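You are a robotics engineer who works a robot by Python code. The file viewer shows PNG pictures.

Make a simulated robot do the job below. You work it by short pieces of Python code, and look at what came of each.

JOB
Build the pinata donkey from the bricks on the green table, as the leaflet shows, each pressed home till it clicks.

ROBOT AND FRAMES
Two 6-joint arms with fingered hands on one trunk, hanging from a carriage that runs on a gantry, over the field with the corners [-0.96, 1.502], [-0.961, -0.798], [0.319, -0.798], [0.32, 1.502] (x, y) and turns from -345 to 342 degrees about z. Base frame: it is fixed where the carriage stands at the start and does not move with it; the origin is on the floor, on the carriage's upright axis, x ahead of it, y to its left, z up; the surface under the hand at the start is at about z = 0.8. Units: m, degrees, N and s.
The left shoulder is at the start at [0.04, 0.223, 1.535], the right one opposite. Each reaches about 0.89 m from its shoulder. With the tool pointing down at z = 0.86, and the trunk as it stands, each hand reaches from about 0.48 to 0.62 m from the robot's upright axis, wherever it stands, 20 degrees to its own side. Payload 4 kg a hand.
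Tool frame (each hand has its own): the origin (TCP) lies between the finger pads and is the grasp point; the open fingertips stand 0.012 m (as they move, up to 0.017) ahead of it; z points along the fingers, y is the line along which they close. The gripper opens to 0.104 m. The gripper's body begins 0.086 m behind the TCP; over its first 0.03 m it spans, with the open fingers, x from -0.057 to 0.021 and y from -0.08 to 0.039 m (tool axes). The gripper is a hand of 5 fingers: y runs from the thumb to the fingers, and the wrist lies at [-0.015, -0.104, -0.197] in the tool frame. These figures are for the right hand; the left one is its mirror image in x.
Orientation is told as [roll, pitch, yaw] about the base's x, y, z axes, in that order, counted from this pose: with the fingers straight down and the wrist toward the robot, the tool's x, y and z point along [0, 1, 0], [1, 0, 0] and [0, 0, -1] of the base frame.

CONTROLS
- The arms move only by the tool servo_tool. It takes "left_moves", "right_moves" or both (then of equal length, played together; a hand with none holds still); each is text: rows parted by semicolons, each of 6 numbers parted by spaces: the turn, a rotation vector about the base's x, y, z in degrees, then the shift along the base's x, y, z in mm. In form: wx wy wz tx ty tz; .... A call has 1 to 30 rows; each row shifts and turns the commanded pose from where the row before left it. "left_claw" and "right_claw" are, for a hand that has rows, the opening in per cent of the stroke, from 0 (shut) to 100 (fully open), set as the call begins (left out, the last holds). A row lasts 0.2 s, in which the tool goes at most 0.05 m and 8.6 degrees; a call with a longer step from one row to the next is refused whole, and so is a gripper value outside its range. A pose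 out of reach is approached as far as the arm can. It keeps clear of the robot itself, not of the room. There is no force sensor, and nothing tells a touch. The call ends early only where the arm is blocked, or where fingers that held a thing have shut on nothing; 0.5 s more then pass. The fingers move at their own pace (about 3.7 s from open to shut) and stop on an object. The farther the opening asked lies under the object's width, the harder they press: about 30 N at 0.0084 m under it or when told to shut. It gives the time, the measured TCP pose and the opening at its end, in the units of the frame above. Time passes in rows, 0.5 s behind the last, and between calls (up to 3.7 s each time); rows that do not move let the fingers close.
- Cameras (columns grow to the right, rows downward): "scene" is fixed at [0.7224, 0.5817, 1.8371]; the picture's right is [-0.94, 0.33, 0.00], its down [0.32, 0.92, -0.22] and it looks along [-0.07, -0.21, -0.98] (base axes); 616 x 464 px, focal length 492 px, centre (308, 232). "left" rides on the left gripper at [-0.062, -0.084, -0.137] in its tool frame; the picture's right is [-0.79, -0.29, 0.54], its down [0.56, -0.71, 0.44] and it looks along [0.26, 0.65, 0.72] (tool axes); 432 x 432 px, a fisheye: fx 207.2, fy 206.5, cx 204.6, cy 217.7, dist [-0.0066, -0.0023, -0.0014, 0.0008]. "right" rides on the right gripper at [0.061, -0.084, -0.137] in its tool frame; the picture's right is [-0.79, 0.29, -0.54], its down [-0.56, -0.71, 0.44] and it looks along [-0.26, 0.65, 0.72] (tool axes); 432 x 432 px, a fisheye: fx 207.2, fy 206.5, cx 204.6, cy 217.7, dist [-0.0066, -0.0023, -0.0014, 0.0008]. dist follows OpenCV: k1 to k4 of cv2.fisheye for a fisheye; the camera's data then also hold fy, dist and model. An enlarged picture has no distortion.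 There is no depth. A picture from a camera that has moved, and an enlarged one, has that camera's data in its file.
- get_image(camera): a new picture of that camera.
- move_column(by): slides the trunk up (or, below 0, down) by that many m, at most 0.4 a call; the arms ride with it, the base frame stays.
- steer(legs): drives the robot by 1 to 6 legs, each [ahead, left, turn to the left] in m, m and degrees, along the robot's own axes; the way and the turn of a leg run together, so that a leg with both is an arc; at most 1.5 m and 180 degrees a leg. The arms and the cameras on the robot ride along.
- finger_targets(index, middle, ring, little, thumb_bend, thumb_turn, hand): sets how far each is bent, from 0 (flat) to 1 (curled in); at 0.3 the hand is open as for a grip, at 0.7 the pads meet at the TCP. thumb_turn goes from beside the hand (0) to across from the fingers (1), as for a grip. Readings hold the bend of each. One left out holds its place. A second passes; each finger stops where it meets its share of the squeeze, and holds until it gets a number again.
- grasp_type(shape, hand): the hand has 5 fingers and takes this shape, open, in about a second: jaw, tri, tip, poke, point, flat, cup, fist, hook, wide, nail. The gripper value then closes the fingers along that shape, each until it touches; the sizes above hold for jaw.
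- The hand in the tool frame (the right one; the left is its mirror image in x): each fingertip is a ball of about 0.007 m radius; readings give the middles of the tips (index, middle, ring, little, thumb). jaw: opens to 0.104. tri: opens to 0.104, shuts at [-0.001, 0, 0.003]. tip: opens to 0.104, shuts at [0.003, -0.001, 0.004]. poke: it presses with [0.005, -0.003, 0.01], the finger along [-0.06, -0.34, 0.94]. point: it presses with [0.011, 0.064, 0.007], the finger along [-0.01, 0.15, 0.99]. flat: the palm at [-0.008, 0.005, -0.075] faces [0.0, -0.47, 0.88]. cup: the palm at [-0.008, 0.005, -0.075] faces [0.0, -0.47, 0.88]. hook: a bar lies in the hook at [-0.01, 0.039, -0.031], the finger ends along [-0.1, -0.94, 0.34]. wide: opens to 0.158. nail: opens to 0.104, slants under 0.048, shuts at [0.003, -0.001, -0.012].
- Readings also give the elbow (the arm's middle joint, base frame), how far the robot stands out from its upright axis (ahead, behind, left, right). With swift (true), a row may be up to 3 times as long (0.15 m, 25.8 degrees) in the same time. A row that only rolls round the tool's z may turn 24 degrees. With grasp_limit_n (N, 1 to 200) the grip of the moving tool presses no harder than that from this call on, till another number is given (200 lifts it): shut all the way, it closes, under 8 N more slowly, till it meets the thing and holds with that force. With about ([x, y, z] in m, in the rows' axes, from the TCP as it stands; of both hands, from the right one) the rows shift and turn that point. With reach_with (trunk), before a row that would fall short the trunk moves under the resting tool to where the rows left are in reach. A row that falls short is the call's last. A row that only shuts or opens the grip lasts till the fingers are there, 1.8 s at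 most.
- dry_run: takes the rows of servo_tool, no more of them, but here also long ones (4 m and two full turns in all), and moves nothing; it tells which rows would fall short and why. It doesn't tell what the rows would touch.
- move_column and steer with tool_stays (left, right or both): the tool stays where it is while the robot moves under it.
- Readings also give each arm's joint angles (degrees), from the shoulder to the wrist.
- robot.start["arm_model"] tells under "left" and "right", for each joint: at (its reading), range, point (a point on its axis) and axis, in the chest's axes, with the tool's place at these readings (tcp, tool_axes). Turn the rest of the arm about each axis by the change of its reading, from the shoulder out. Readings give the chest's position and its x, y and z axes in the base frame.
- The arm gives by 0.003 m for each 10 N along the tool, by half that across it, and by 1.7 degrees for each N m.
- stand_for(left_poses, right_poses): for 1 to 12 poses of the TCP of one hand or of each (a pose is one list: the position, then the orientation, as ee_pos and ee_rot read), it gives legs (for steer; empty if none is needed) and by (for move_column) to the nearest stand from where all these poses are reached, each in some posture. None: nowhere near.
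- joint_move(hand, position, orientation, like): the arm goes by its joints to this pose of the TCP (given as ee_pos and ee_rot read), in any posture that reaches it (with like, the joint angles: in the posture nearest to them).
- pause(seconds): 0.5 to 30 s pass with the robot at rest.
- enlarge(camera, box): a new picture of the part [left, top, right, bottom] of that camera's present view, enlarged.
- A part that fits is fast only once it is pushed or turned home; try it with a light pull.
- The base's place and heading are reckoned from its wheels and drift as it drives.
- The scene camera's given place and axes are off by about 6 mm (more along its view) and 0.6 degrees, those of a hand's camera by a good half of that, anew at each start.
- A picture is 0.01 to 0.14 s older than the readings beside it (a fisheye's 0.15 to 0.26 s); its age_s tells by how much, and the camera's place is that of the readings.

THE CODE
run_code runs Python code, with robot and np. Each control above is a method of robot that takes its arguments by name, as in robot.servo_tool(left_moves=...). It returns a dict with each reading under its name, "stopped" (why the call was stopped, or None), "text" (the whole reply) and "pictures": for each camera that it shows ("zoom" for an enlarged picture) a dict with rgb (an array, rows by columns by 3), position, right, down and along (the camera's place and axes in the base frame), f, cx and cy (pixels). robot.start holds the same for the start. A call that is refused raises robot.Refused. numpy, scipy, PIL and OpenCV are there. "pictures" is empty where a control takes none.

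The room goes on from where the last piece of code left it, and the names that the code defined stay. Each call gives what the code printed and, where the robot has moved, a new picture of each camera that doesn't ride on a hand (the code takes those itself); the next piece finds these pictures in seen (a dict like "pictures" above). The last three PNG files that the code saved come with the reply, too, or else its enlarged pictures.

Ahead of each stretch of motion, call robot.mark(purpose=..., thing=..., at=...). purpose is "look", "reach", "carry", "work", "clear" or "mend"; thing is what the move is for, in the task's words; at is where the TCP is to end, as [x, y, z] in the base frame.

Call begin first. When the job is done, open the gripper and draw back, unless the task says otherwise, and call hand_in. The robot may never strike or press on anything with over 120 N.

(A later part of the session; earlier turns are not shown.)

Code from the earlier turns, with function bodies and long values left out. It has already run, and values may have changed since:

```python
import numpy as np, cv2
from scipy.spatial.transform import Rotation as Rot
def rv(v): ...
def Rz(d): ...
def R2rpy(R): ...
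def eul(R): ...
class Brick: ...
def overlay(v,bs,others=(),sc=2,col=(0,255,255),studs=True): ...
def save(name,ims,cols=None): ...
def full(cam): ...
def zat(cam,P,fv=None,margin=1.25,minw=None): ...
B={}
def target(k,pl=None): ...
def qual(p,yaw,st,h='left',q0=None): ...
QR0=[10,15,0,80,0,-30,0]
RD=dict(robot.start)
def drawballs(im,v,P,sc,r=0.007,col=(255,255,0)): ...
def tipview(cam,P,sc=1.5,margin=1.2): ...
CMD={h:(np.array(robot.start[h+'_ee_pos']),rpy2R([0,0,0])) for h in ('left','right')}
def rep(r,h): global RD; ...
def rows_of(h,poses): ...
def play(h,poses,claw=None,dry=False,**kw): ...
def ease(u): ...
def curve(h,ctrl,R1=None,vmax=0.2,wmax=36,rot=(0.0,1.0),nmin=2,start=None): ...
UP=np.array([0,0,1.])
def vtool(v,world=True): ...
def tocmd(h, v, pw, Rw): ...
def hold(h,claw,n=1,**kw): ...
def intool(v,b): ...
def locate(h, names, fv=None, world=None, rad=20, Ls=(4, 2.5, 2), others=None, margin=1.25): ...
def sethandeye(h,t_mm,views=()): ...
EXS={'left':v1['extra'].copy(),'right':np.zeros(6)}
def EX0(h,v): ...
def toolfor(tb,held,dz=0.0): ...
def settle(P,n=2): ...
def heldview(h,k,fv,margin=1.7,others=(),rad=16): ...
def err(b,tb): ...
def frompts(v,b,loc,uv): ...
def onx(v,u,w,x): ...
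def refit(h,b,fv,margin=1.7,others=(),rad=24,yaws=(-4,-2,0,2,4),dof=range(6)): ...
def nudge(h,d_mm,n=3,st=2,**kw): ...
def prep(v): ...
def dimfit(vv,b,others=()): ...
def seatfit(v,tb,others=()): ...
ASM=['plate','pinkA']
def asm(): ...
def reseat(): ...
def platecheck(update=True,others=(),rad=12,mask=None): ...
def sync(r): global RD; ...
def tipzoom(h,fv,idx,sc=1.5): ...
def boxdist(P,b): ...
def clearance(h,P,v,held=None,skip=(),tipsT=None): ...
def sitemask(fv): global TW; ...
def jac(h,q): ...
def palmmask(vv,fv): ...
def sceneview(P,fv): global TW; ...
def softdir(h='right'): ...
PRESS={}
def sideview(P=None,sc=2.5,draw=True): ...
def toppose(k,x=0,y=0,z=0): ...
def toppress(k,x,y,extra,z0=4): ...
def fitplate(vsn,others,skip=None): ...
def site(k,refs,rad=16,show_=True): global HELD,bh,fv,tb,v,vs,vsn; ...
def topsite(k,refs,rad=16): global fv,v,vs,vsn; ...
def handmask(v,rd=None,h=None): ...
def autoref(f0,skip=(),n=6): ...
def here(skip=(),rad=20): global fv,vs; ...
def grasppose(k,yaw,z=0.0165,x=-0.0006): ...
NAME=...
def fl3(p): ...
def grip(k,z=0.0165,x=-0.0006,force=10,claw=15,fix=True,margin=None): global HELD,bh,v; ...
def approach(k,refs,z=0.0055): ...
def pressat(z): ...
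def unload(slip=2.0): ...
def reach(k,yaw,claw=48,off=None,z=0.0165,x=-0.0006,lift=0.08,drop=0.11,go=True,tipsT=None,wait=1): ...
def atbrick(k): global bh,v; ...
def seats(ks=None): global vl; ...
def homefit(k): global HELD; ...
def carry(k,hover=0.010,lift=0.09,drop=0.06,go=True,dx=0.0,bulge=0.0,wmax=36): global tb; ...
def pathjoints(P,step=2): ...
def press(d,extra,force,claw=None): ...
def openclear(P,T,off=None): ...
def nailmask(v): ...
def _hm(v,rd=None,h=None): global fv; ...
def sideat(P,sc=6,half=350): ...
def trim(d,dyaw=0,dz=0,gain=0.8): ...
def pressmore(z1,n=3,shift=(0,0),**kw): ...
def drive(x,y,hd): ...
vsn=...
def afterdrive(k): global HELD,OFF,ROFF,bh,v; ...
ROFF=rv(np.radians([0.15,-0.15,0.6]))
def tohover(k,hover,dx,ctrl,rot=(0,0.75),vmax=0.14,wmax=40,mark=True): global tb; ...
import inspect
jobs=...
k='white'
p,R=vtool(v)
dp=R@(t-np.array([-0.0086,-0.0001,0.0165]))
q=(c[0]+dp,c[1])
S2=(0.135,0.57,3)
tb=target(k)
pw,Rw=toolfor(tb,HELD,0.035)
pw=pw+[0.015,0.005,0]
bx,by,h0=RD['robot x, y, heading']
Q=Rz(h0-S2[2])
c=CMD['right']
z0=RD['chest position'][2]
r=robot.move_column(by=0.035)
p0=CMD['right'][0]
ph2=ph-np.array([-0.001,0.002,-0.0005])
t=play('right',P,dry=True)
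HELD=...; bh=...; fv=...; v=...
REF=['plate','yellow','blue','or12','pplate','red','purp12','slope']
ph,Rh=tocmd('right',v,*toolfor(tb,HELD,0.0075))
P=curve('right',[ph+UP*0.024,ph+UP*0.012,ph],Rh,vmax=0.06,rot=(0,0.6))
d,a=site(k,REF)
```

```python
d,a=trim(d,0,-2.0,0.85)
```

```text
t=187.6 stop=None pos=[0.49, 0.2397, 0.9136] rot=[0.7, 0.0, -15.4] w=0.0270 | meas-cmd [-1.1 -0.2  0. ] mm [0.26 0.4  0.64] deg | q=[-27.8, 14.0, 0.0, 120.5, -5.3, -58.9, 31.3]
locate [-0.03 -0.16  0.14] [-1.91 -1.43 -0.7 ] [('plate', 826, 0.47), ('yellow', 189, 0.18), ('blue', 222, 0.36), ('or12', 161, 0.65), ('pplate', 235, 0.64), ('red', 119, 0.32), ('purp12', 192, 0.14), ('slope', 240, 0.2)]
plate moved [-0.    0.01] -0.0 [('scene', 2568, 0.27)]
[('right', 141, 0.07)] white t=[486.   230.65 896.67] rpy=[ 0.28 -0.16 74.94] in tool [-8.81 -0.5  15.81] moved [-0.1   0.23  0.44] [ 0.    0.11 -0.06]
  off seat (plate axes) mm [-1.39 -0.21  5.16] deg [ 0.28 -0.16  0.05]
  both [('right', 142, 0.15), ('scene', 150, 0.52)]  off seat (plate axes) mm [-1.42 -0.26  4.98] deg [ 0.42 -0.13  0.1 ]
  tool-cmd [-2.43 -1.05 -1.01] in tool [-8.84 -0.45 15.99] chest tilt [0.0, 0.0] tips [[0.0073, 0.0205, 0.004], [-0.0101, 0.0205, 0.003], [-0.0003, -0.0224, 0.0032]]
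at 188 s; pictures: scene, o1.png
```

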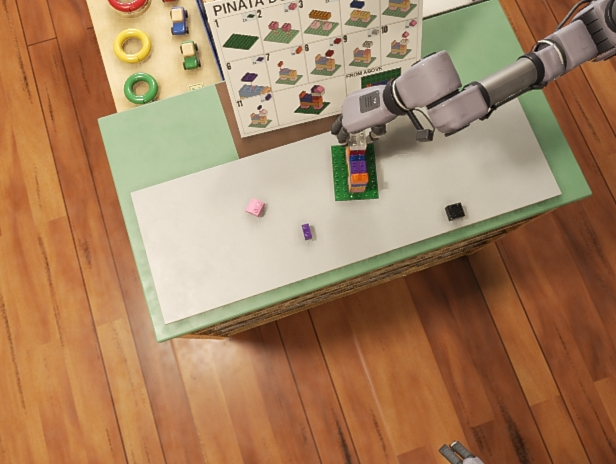

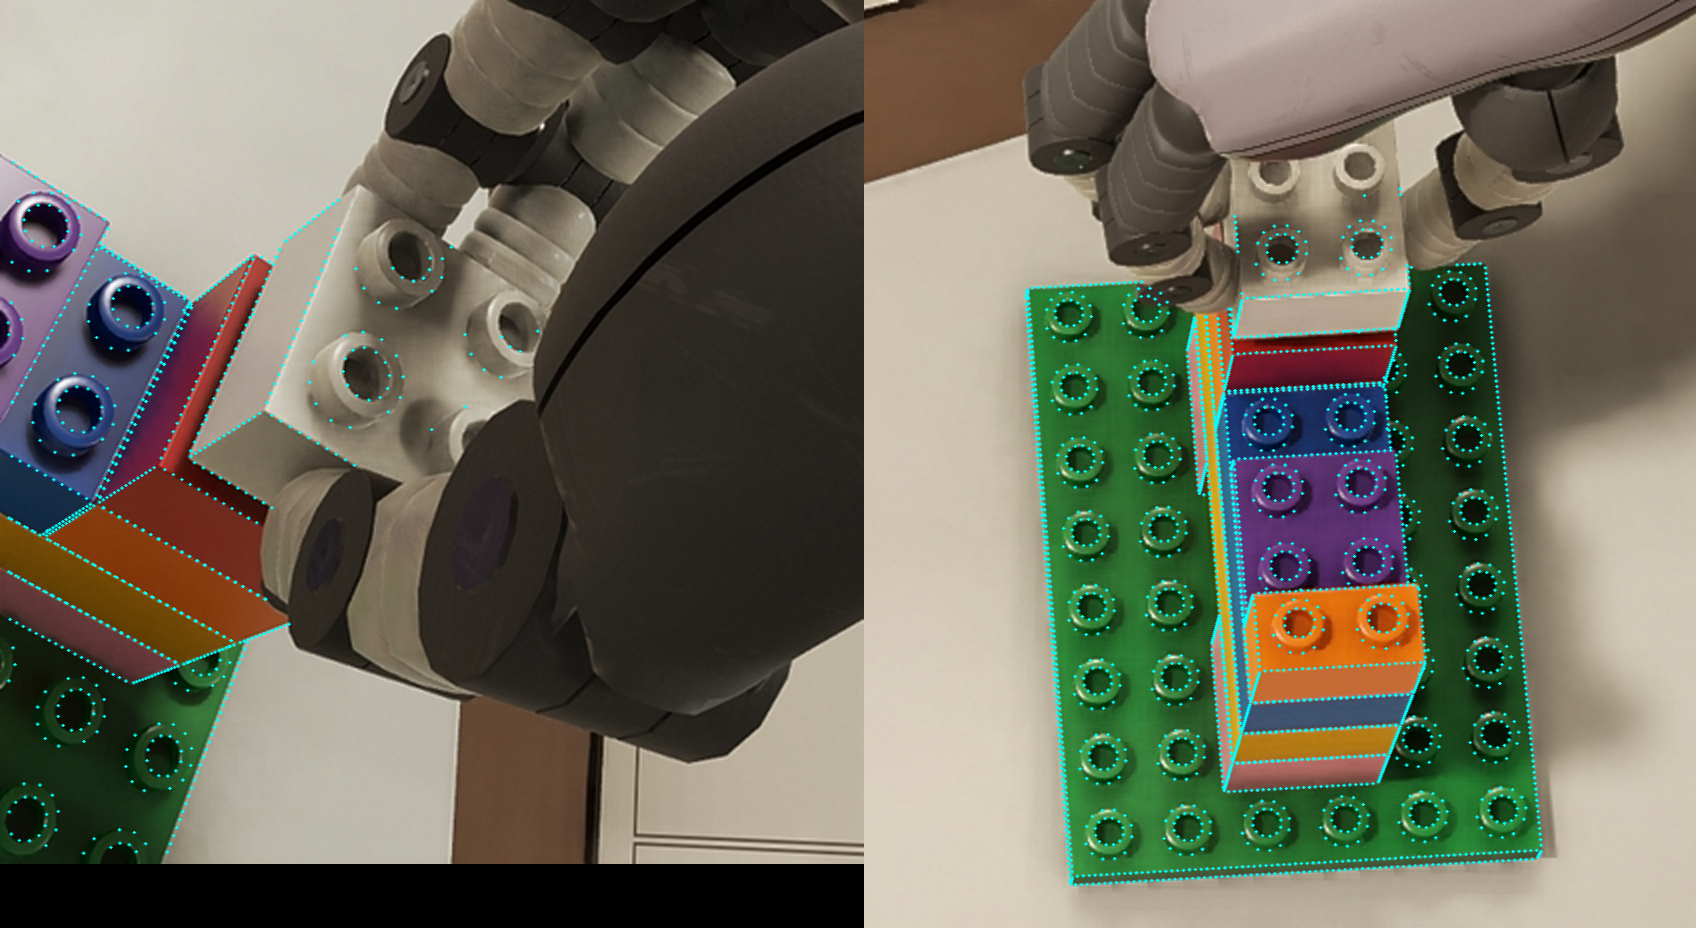

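```python
d,a=trim(d,0,-0.2,0.5)
```

```text
t=188.3 stop=None pos=[0.491, 0.2408, 0.9113] rot=[0.7, 0.0, -15.4] w=0.0270 | meas-cmd [-0.2  0.2 -2.1] mm [0.26 0.4  0.64] deg | q=[-27.7, 13.6, 0.0, 120.3, -5.5, -58.7, 31.1]
locate [-0.01 -0.07  0.08] [-0.95 -1.44 -0.55] [('plate', 831, 0.43), ('yellow', 189, 0.16), ('blue', 222, 0.26), ('or12', 164, 0.63), ('pplate', 236, 0.63), ('red', 114, 0.46), ('purp12', 189, 0.14), ('slope', 241, 0.19)]
plate moved [0.01 0.03] -0.01 [('scene', 2540, 0.27)]
[('right', 141, 0.07)] white t=[486.79 232.33 895.8 ] rpy=[ 0.29 -0.14 74.92] in tool [-8.82 -0.5  15.79] moved [ 0.03 -0.05 -0.19] [-0.15  0.01  0.03]
  off seat (plate axes) mm [ 0.4  -0.54  4.29] deg [ 0.29 -0.14  0.04]
  both [('right', 140, 0.12), ('scene', 146, 0.44)]  off seat (plate axes) mm [ 0.43 -0.47  4.51] deg [ 0.21 -0.1   0.03]
  tool-cmd [-1.69 -0.09 -1.69] in tool [-8.79 -0.57 15.58] chest tilt [0.0, 0.0] tips [[0.0073, 0.0205, 0.004], [-0.0101, 0.0205, 0.003], [-0.0003, -0.0224, 0.0032]]
at 188 s; pictures: scene, o1.png
```

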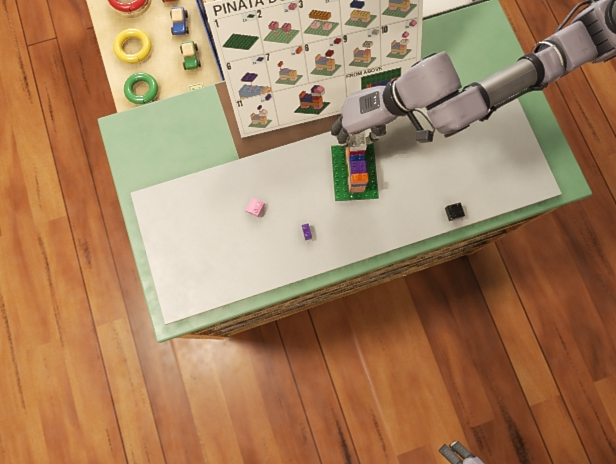

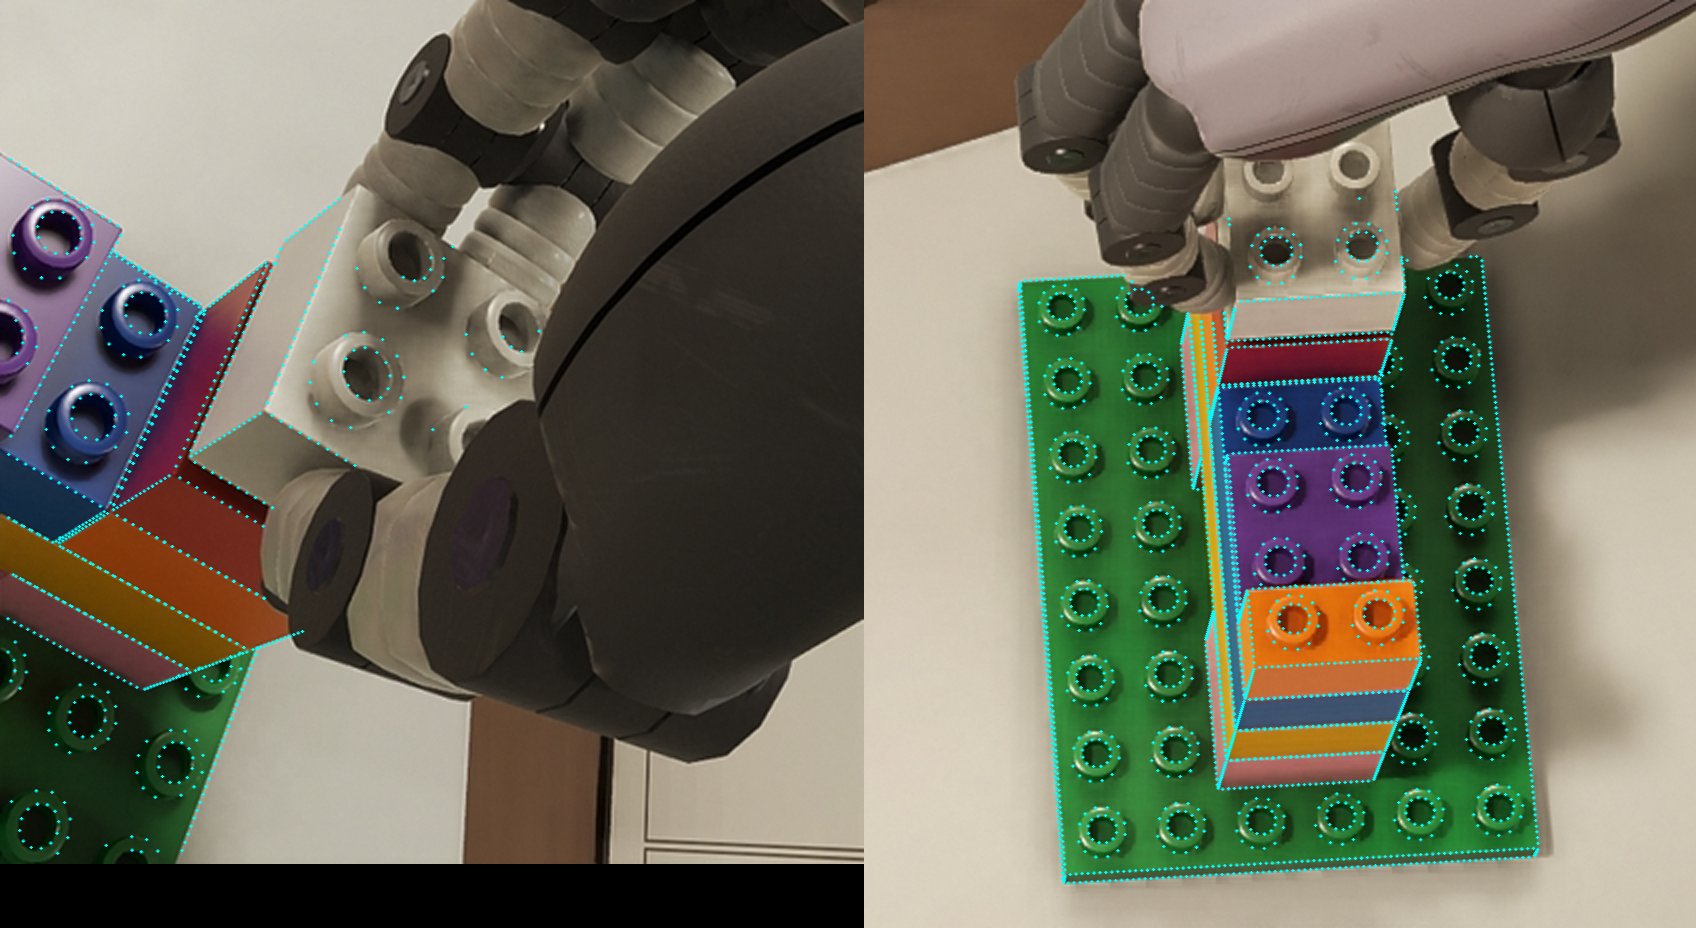

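```python
zc=d[2]-2.3
d,a=trim(d,0,-2.3,0.0)
if np.hypot(d[0],d[1])<0.6 and max(abs(a))<2:
    r=press(np.array([0,0,zc]),12,20)
    HELD=(HELD[0]-[0,0,0.003],HELD[1]); d,a=site(k,REF); d,a=homefit(k)
    save('o1.png',[overlay(v,[B[k]]+asm()),overlay(vsn,[B[k]]+asm())[:,200:1032]])
```

```text
t=189.0 stop=None pos=[0.4906, 0.2419, 0.9105] rot=[0.7, 0.0, -15.4] w=0.0270 | meas-cmd [-0.6  1.3 -0.6] mm [0.26 0.4  0.64] deg | q=[-27.7, 13.5, 0.0, 120.0, -5.5, -58.5, 31.0]
locate [ 0.02 -0.12  0.06] [-0.51 -2.15 -1.47] [('plate', 815, 0.41), ('yellow', 189, 0.21), ('blue', 222, 0.3), ('or12', 163, 0.72), ('pplate', 235, 0.64), ('red', 113, 0.38), ('purp12', 191, 0.23), ('slope', 240, 0.25)]
plate moved [0.25 0.03] 0.02 [('scene', 2534, 0.27)]
[('right', 142, 0.09)] white t=[486.73 231.82 894.34] rpy=[ 0.3   0.19 75.21] in tool [-8.9  -0.6  15.51] moved [-0.11 -0.04 -0.06] [ 0.13 -0.26 -0.26]
  off seat (plate axes) mm [-0.2  -0.37  2.83] deg [0.3  0.19 0.31]
  both [('right', 141, 0.11), ('scene', 144, 0.2)]  off seat (plate axes) mm [-0.11 -0.18  3.13] deg [0.35 0.25 0.26]
  tool-cmd [-1.64 -0.53 -1.14] in tool [-8.82 -0.79 15.22] chest tilt [0.0, -0.0001] tips [[0.0073, 0.0205, 0.004], [-0.0101, 0.0205, 0.003], [-0.0003, -0.0224, 0.0032]]
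t=190.5 stop=None pos=[0.4894, 0.2411, 0.9063] rot=[0.6, -0.8, -15.2] w=0.0256 | meas-cmd [ 4.2 -0.9  9.4] mm [-0.05 -0.35  0.84] deg | q=[-28.2, 12.8, 0.0, 119.1, -6.5, -56.4, 30.9]
locate [ 0.01 -0.17  0.15] [-1.53 -2.26 -1.51] [('plate', 801, 0.4), ('yellow', 189, 0.23), ('blue', 222, 0.36), ('or12', 161, 0.7), ('pplate', 235, 0.58), ('red', 108, 0.24), ('purp12', 190, 0.15), ('slope', 205, 0.25)]
plate moved [-0.01  0.02] -0.01 [('scene', 2499, 0.26)]
[('right', 127, 0.1)] white t=[486.59 231.93 891.01] rpy=[ 0.01  0.03 75.08] in tool [-8.89 -0.35 13.97] moved [-0.08  0.44  1.75] [0.34 0.27 0.23]
  off seat (plate axes) mm [-0.15 -0.24 -0.5 ] deg [0.01 0.03 0.19]
  both [('right', 127, 0.2), ('scene', 138, 0.21)]  off seat (plate axes) mm [-0.07 -0.11 -0.34] deg [0.11 0.07 0.21]
  tool-cmd [ 3.79 -1.72  8.2 ] in tool [-8.81 -0.47 13.81] chest tilt [0.0009, -0.001] tips [[0.0076, 0.02, 0.0037], [-0.0101, 0.0205, 0.003], [0.0001, -0.0212, 0.0032]]
HOME? [('right', 127, 0.19), ('scene', 138, 0.23)]  off seat (plate axes) mm [-0.07 -0.11 -0.35] deg [0.11 0.06 0.21]
  in tool [-8.81 -0.47 13.81]
at 191 s; pictures: scene, o1.png
```

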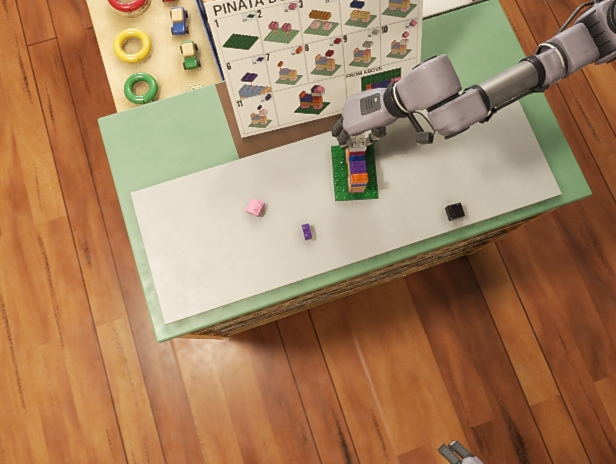

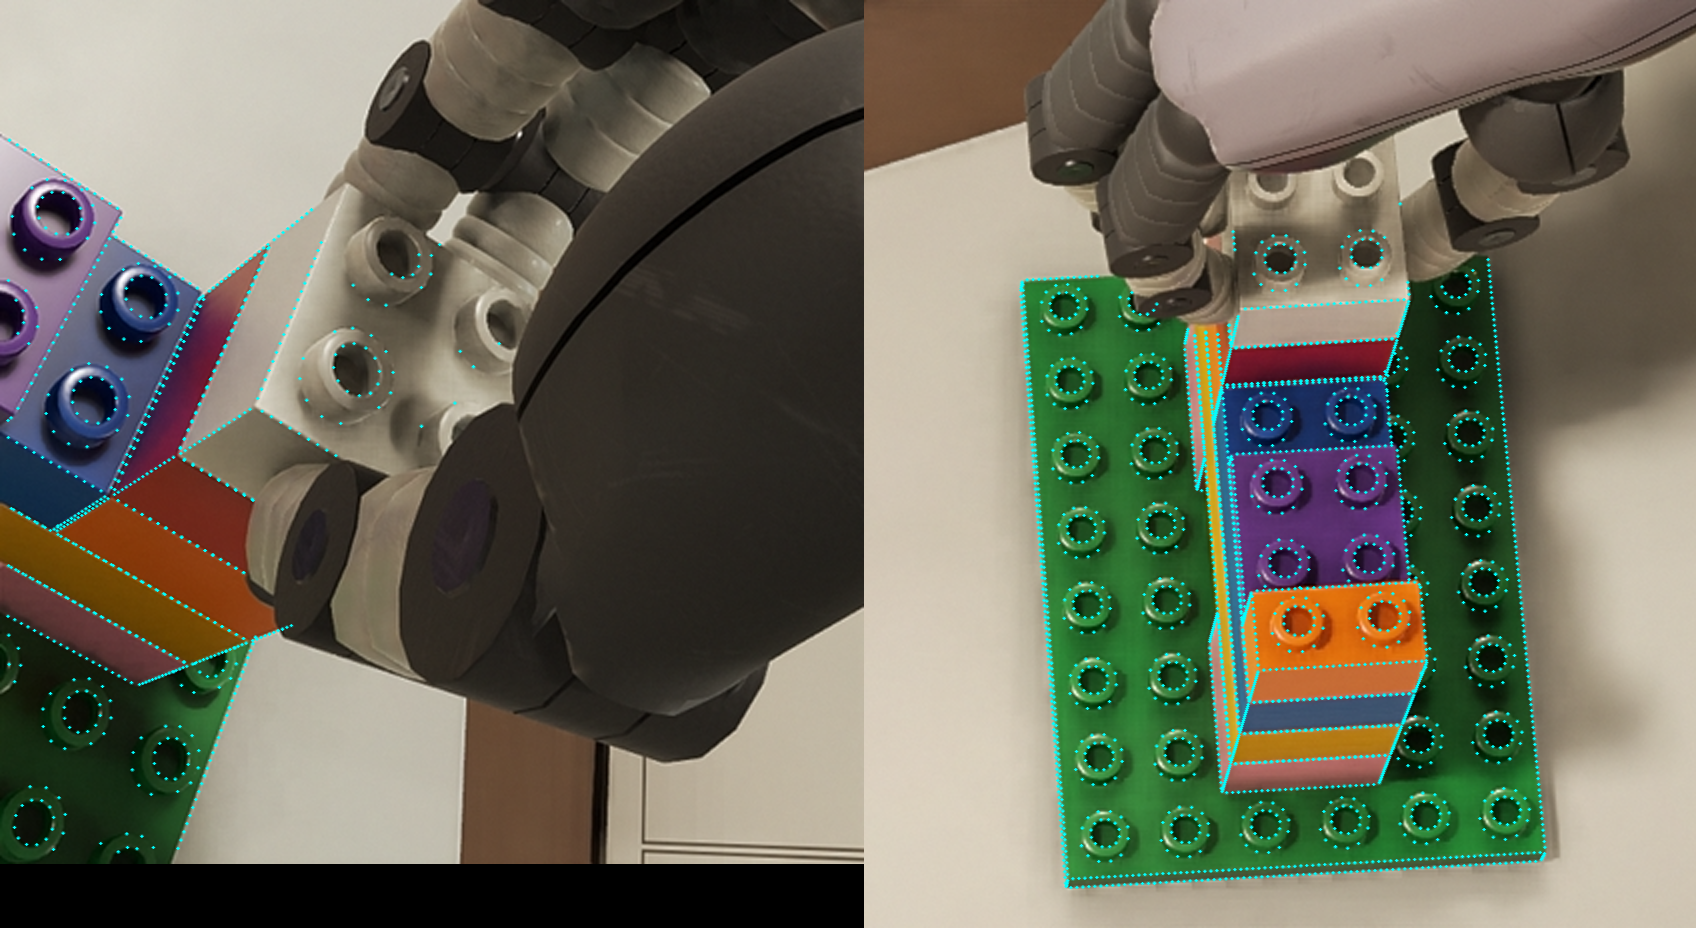

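```python
robot.mark(purpose='clear',thing=NAME[k],at=fl3(PRESS['seat']+UP*0.04))
r=unload(1.5); ASM.append(k); reseat()
k='slope'; print({a_:getattr(B[k],a_) for a_ in vars(B[k]) if a_ not in('R','t') and np.size(getattr(B[k],a_))<6})
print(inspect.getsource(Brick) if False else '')
vq=zat('scene',B[k].corners(),margin=1.6); f0=full('right'); f0['extra']=EXS['right']; vr=zat('right',B[k].corners(),f0,1.5); vr['extra']=EXS['right']
save('o1.png',[overlay(vq,[B[k]])[:,200:1032],overlay(vr,[])])
```

```text
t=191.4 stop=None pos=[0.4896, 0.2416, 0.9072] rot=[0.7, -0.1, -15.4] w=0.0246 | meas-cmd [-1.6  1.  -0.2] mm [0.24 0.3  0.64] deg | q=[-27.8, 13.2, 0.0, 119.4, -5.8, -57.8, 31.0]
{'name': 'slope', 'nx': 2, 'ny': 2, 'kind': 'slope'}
at 191 s; pictures: scene, o1.png
```

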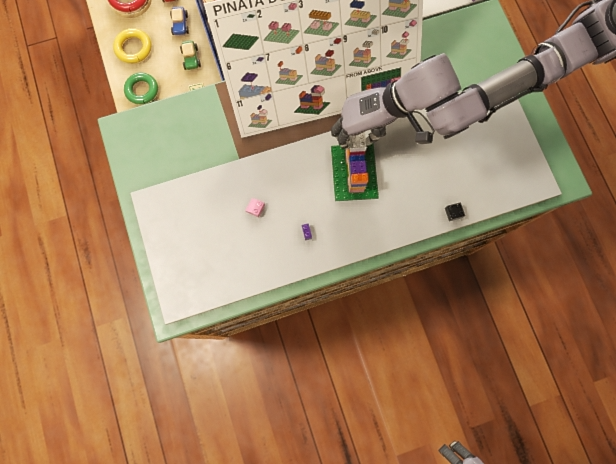

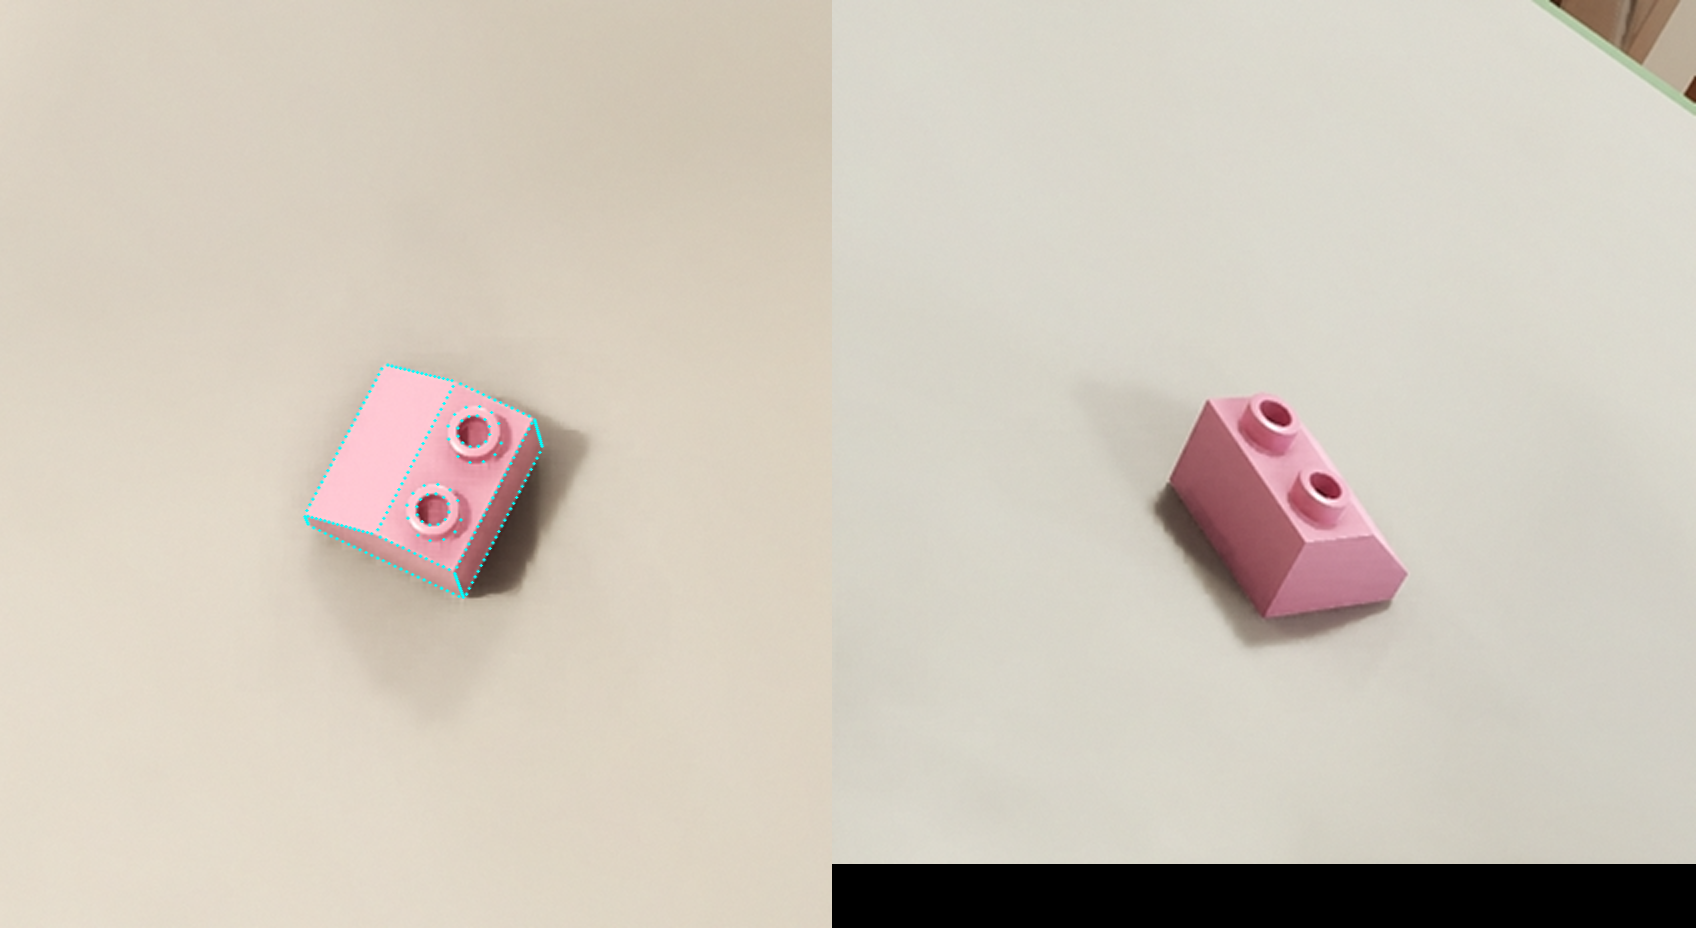

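```python
OFF=np.array([-1.2,-0.3,-1.2])/1000; ROFF=rv(np.radians([0.15,0.2,0.6]))
ok=reach(k,eul(B[k].R)[2]+90-0.2,claw=48,z=0.0155,x=-0.004,lift=0.075,drop=0.10,wait=3)
if ok: save('o1.png',[atbrick(k)])
```

```text
every row is in reach 24
clear {'red': 10.4, 'slope': 8.6, 'white': 5.2}
t=197.7 stop=None pos=[0.7267, 0.2841, 0.8241] rot=[-0.1, 0.4, 45.4] w=0.0508 | meas-cmd [-0.5  1.  -1.3] mm [-0.2   0.41  0.47] deg | q=[27.1, 13.4, 0.0, 52.2, 44.1, -58.9, -61.6]
locate [-0.07 -0.06 -0.04] [-1.21 -0.03 -0.56] [('purp12', 161, 0.31), ('slope', 203, 0.3)]
[('right', 202, 0.17)] slope t=[729.19 280.11 808.23] rpy=[  0.21   0.21 -44.31] in tool [-5.65 -0.54 14.84] | tool-cmd [-1.61  1.44 -2.36]
tool rpy [-0.1974  0.4116 45.5173]
at 198 s; pictures: scene, o1.png
```

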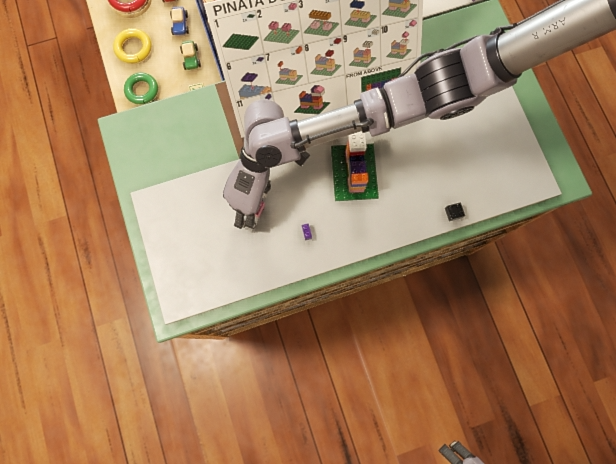

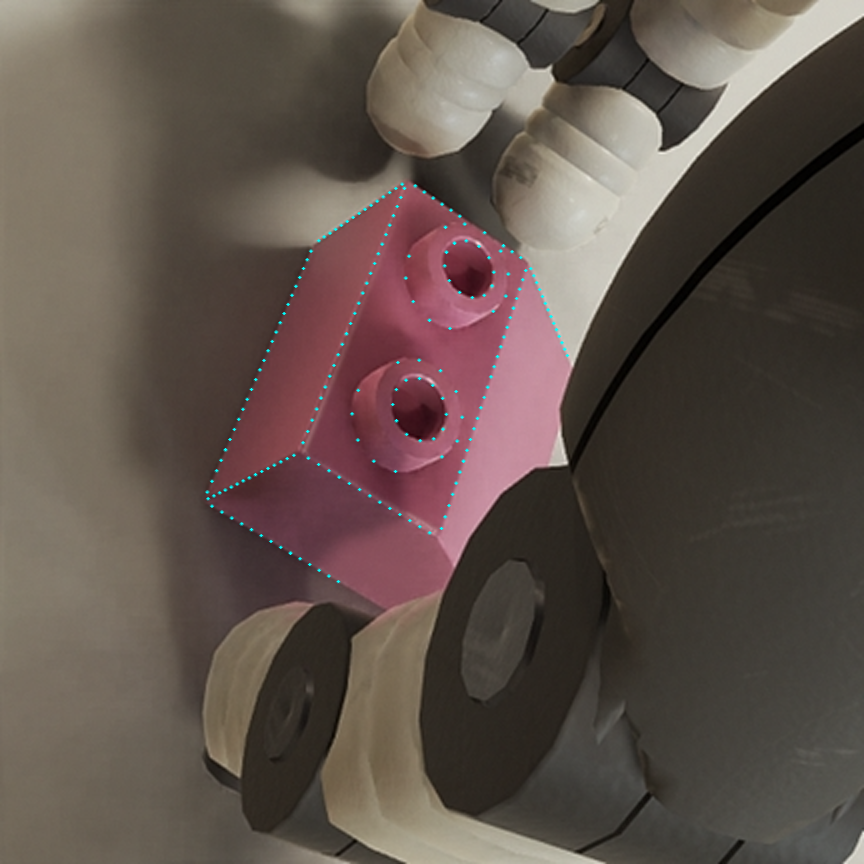

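```python
im=grip(k,z=0.0149,x=-0.0045,force=9,claw=15); print(np.degrees(Rot.from_matrix(HELD[1]).as_rotvec()))
vp=platecheck(); save('o1.png',[im,overlay(vp,asm())[:,200:1032]])
```

```text
correct [ 0.5 -1.1  0.1]
t=199.4 stop=None pos=[0.7256, 0.2816, 0.8227] rot=[-0.1, 0.4, 45.4] w=0.0278 | meas-cmd [-2.1 -0.4 -2.8] mm [-0.2   0.41  0.47] deg | q=[27.1, 13.5, 0.0, 52.3, 44.3, -59.0, -61.6]
[[0.007, 0.0211, 0.0037], [-0.0096, 0.0195, 0.004], [-0.0269, -0.0064, -0.0631], [-0.0419, -0.0092, -0.0678], [-0.0002, -0.0224, 0.003]]
locate [-0.18 -0.06  0.04] [-1.31  0.13  0.1 ] [('purp12', 161, 0.24)]
[('right', 122, 0.16)] slope t=[728.15 279.28 808.64] rpy=[ -1.04   0.29 -47.07] in tool [-4.71  0.01 14.84] | tool-cmd [-2.86  0.7  -2.01]
[   3.9552 -179.3846   -0.7747]
plate moved [-0.05  0.08] -0.01 [('scene', 1249, 0.2)]
at 199 s; pictures: scene, o1.png
```

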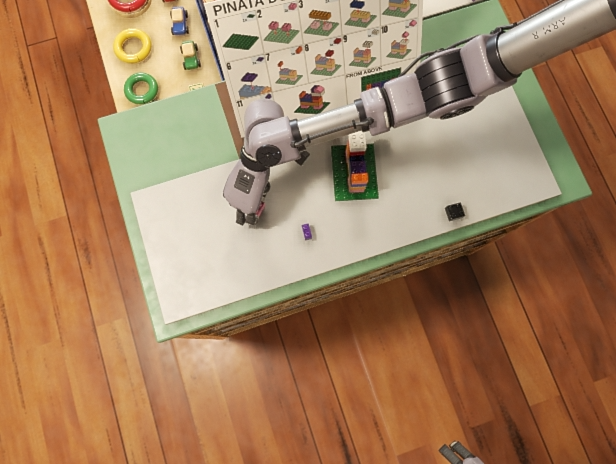

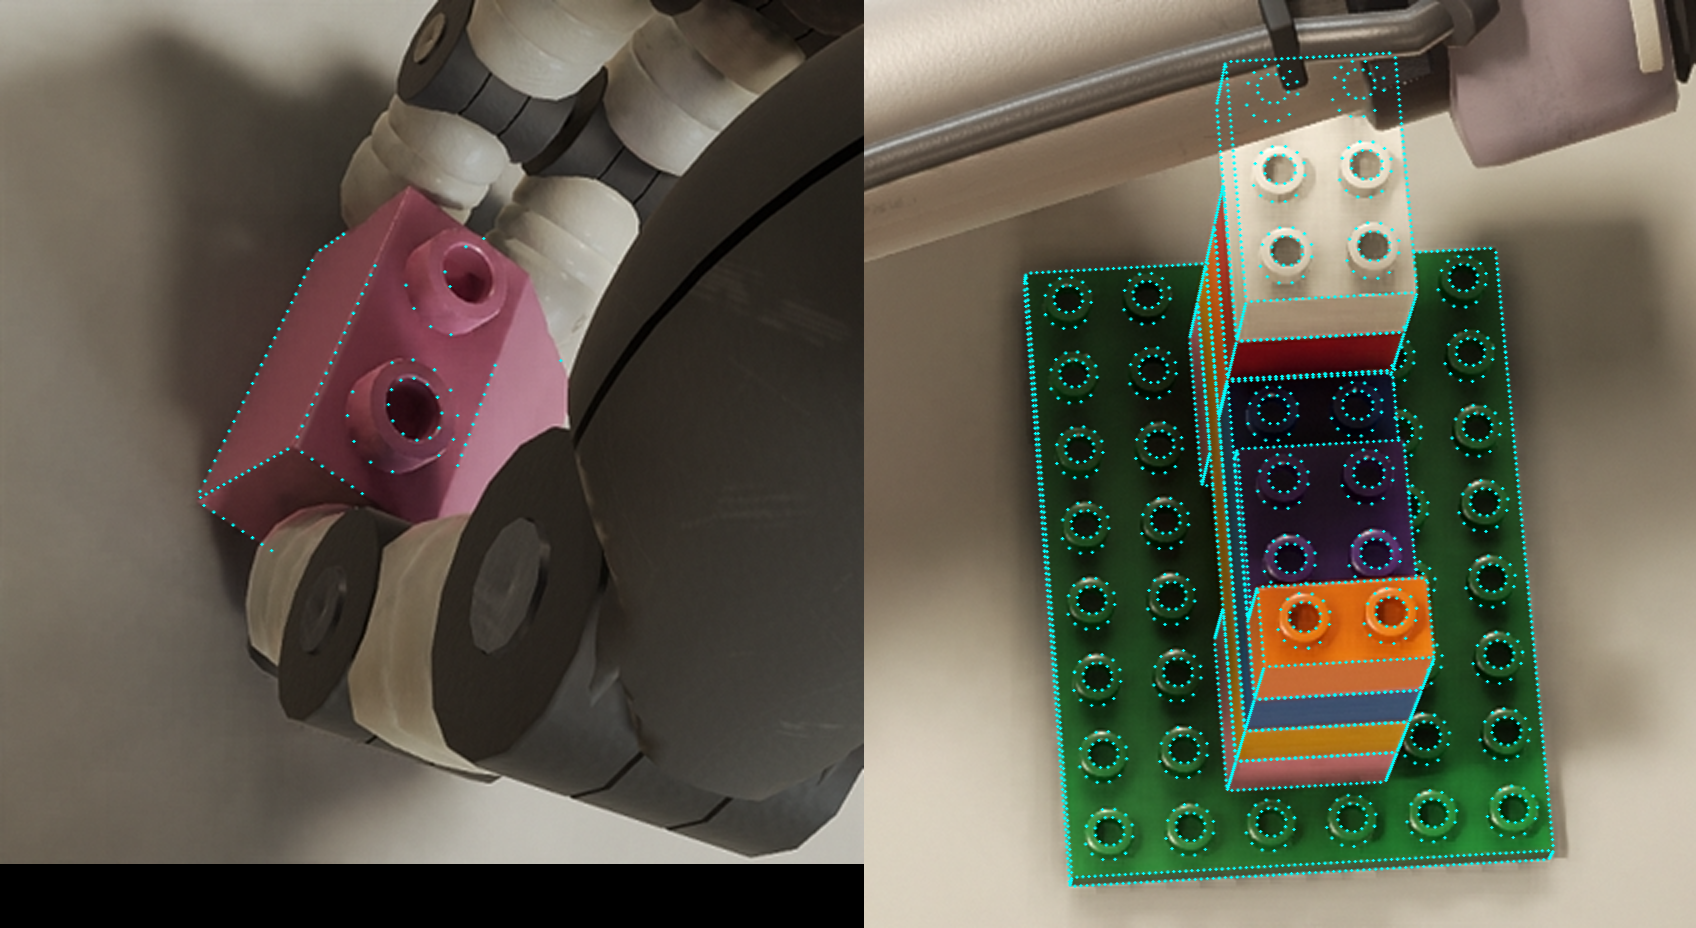

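```python
OFF=np.array([-2.0,-0.2,-1.1])/1000; ROFF=rv(np.radians([0.25,0.38,0.62]))
ok=tohover(k,0.010,0,lambda p0,ph:[p0+UP*0.10,ph+UP*0.03+(p0-ph)*[.45,.45,0],ph+UP*0.035,ph+UP*0.015],rot=(0.1,0.8),vmax=0.15)
REF=['plate','yellow','blue','or12','pplate','red','white','purp12']
if ok: d,a=site(k,REF)
```

```text
clearance mm {'white': 4.8}
every row is in reach [ -0.7398  -0.9083 -13.2053] 17
1 [0.728 0.282 0.828] [ 27.  14.   0.  54.  44. -59. -61.] 0.0001 0.072
4 [0.718 0.28  0.866] [ 20.  15.   0.  70.  40. -63. -47.] 0.0 0.103
7 [0.668 0.269 0.917] [  5.  16.   0.  96.  26. -65. -17.] 0.0 0.132
10 [0.589 0.252 0.949] [-10.  16.   0. 115.   8. -67.  12.] 0.0 0.112
13 [0.517 0.236 0.957] [-23.  18.   0. 125.  -2. -67.  29.] 0.0 0.092
16 [0.487 0.229 0.939] [-30.  19.   0. 125.  -3. -61.  32.] 0.0001 0.092
17 [0.487 0.229 0.936] [-30.  19.   0. 125.  -3. -60.  32.] 0.0 0.093
t=203.5 stop=None pos=[0.4843, 0.2302, 0.9342] rot=[-0.6, -0.7, -12.5] w=0.0278 | meas-cmd [-2.9  0.7 -2.3] mm [0.18 0.17 0.71] deg | q=[-30.1, 18.7, 0.0, 124.7, -3.1, -60.2, 31.4]
locate [-0.08 -0.13  0.11] [-0.64 -1.51 -1.44] [('plate', 810, 0.36), ('yellow', 189, 0.27), ('blue', 223, 0.35), ('or12', 205, 0.67), ('pplate', 233, 0.53), ('red', 149, 0.36), ('white', 202, 0.25), ('purp12', 193, 0.19)]
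plate moved [ 0.02 -0.03] 0.04 [('scene', 2866, 0.25)]
[('right', 120, 0.13)] slope t=[483.28 224.62 919.58] rpy=[   0.29   -0.31 -104.14] in tool [-4.98 -0.12 14.79] moved [-0.28 -0.13 -0.05] [-0.01 -0.23 -0.86]
  off seat (plate axes) mm [-0.11  1.05  8.97] deg [-0.29  0.31  0.94]
  both [('right', 120, 0.18), ('scene', 104, 0.15)]  off seat (plate axes) mm [-0.18  0.91  8.75] deg [-0.25  0.21  0.99]
  tool-cmd [-2.87  0.21 -2.18] in tool [-5.06  0.01 15.02] chest tilt [0.0, 0.0] tips [[0.007, 0.0211, 0.0037], [-0.0096, 0.0195, 0.004], [-0.0006, -0.0212, 0.0027]]
at 204 s; pictures: scene, o1.png
```

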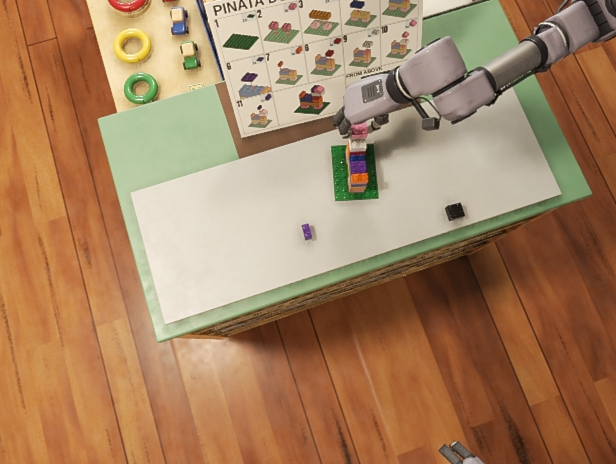

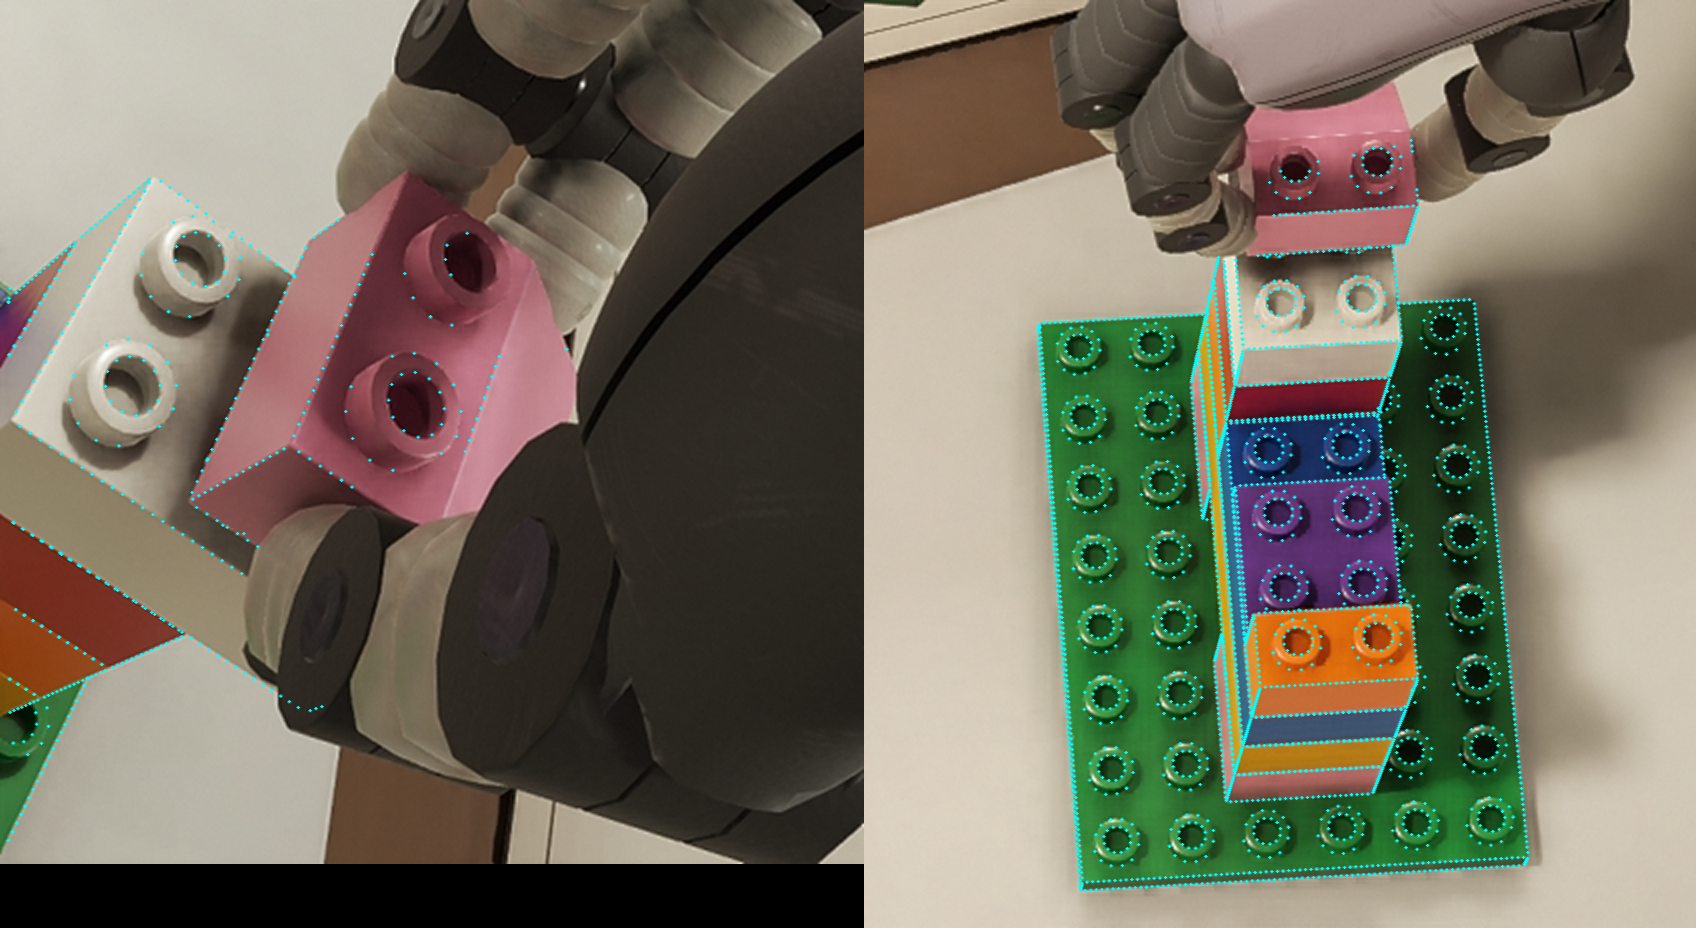

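```python
d,a=trim(d,-0.8,-3.5,0.6)
```

```text
t=204.2 stop=None pos=[0.4847, 0.2314, 0.931] rot=[-0.7, -0.7, -13.3] w=0.0278 | meas-cmd [-3.1  2.  -2. ] mm [0.09 0.19 0.71] deg | q=[-29.7, 17.5, 0.0, 123.9, -4.1, -60.0, 31.4]
locate [-0.    0.04  0.29] [-1.8  -0.31 -2.36] [('plate', 807, 0.37), ('yellow', 189, 0.29), ('blue', 223, 0.36), ('or12', 205, 0.68), ('pplate', 233, 0.53), ('red', 149, 0.38), ('white', 195, 0.19), ('purp12', 193, 0.2)]
plate moved [0. 0.] 0.0 [('scene', 2855, 0.25)]
[('right', 122, 0.13)] slope t=[483.48 225.78 915.7 ] rpy=[   0.21   -0.31 -104.67] in tool [-5.05 -0.17 14.76] moved [ 0.01 -0.18 -0.26] [ 0.01 -0.05 -0.  ]
  off seat (plate axes) mm [1.06 1.15 5.1 ] deg [-0.21  0.31  0.41]
  both [('right', 121, 0.23), ('scene', 137, 0.2)]  off seat (plate axes) mm [0.88 0.84 4.55] deg [-0.2   0.25  0.46]
  tool-cmd [-3.17  1.47 -2.6 ] in tool [-5.23  0.13 15.31] chest tilt [0.0, 0.0] tips [[0.007, 0.0211, 0.0037], [-0.0096, 0.0195, 0.004], [-0.0006, -0.0212, 0.0027]]
at 204 s; pictures: scene, o1.png
```

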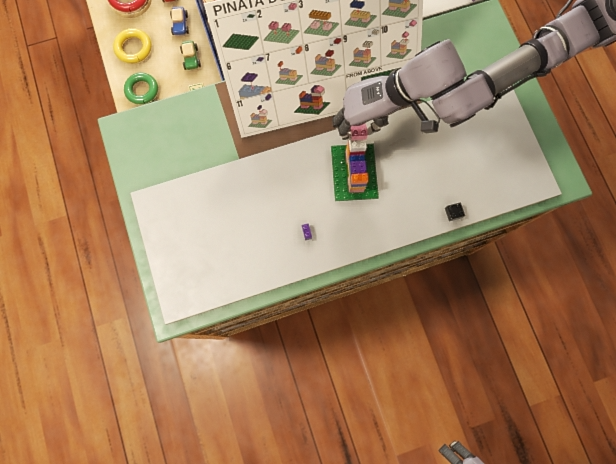

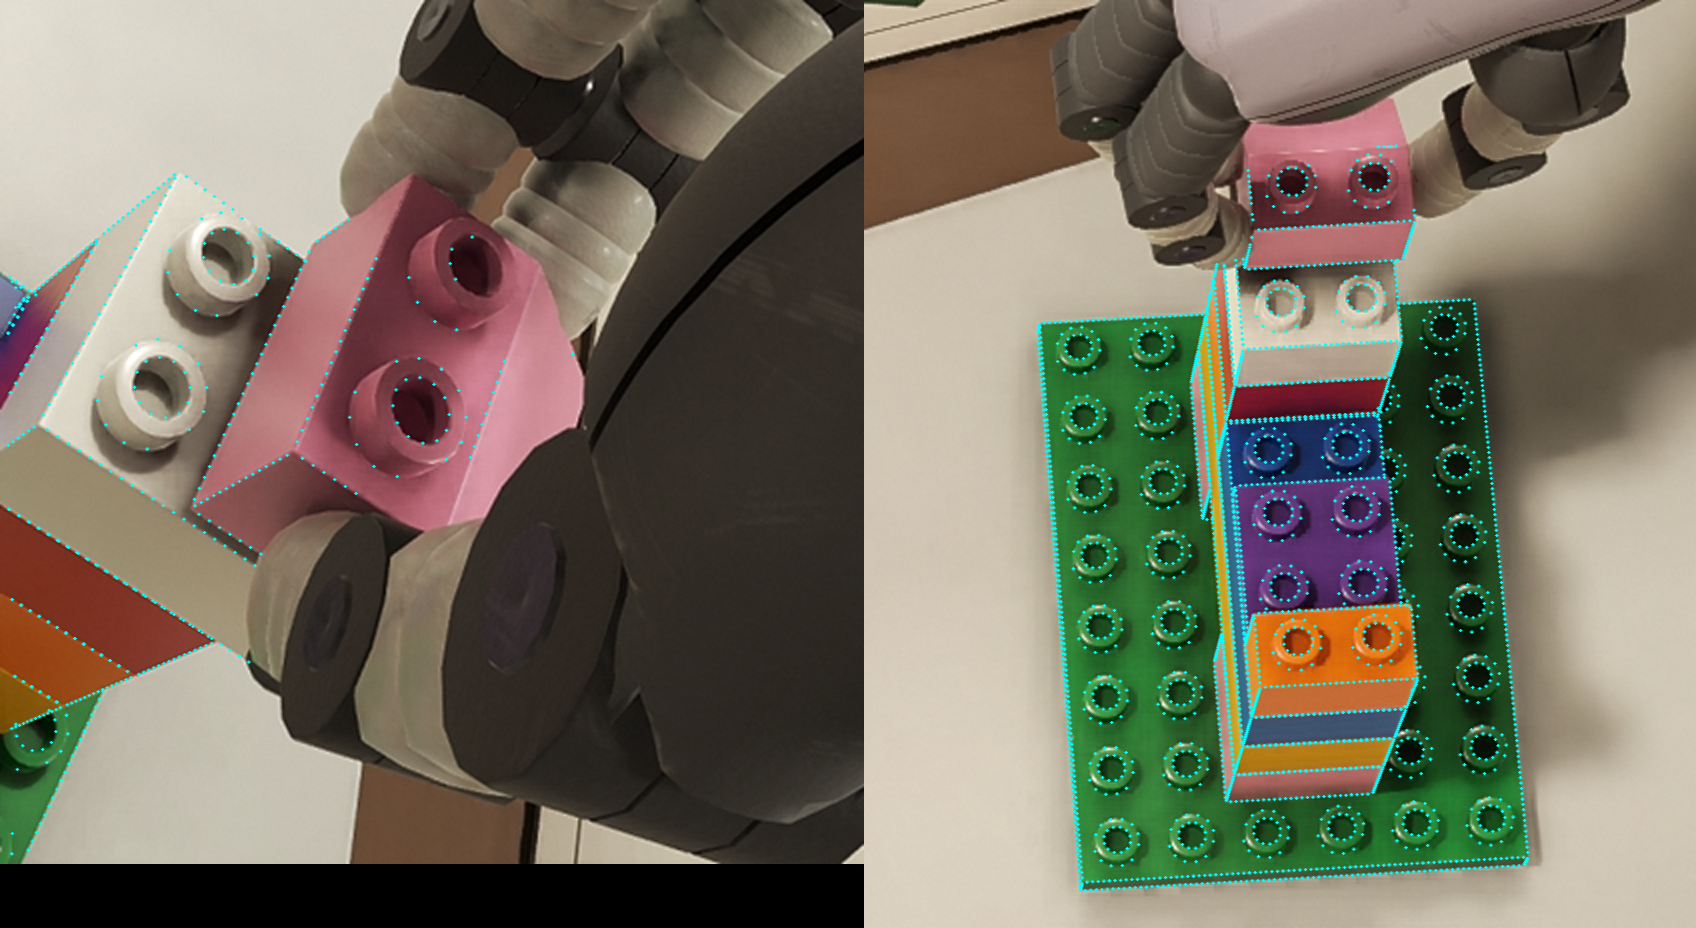

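```python
d,a=trim(d*[0.7,1,1],0,-0.1,0.7)
```

```text
t=204.9 stop=None pos=[0.4869, 0.2296, 0.9306] rot=[-0.7, -0.7, -13.3] w=0.0278 | meas-cmd [-1.4  0.8 -2.3] mm [0.09 0.19 0.71] deg | q=[-29.7, 17.9, 0.0, 123.9, -3.9, -60.1, 31.7]
locate [-0.01 -0.03  0.06] [-1.36 -1.11 -1.26] [('plate', 813, 0.37), ('yellow', 189, 0.27), ('blue', 223, 0.25), ('or12', 206, 0.72), ('pplate', 232, 0.52), ('red', 149, 0.15), ('white', 201, 0.29), ('purp12', 194, 0.21)]
plate moved [0.   0.01] -0.0 [('scene', 2848, 0.25)]
[('right', 122, 0.19)] slope t=[484.53 224.05 916.51] rpy=[   0.26   -0.29 -104.98] in tool [-5.03 -0.18 14.76] moved [ 0.19 -0.32 -0.55] [-0.   -0.02  0.13]
  off seat (plate axes) mm [-0.35 -0.3   5.9 ] deg [-0.26  0.29  0.1 ]
  both [('right', 121, 0.25), ('scene', 95, 0.44)]  off seat (plate axes) mm [-0.28 -0.11  6.26] deg [-0.13  0.86  0.15]
  tool-cmd [-2.56  0.29 -1.69] in tool [-4.96 -0.37 14.41] chest tilt [0.0, 0.0] tips [[0.007, 0.0211, 0.0037], [-0.0096, 0.0195, 0.004], [-0.0006, -0.0212, 0.0027]]
at 205 s; pictures: scene, o1.png
```

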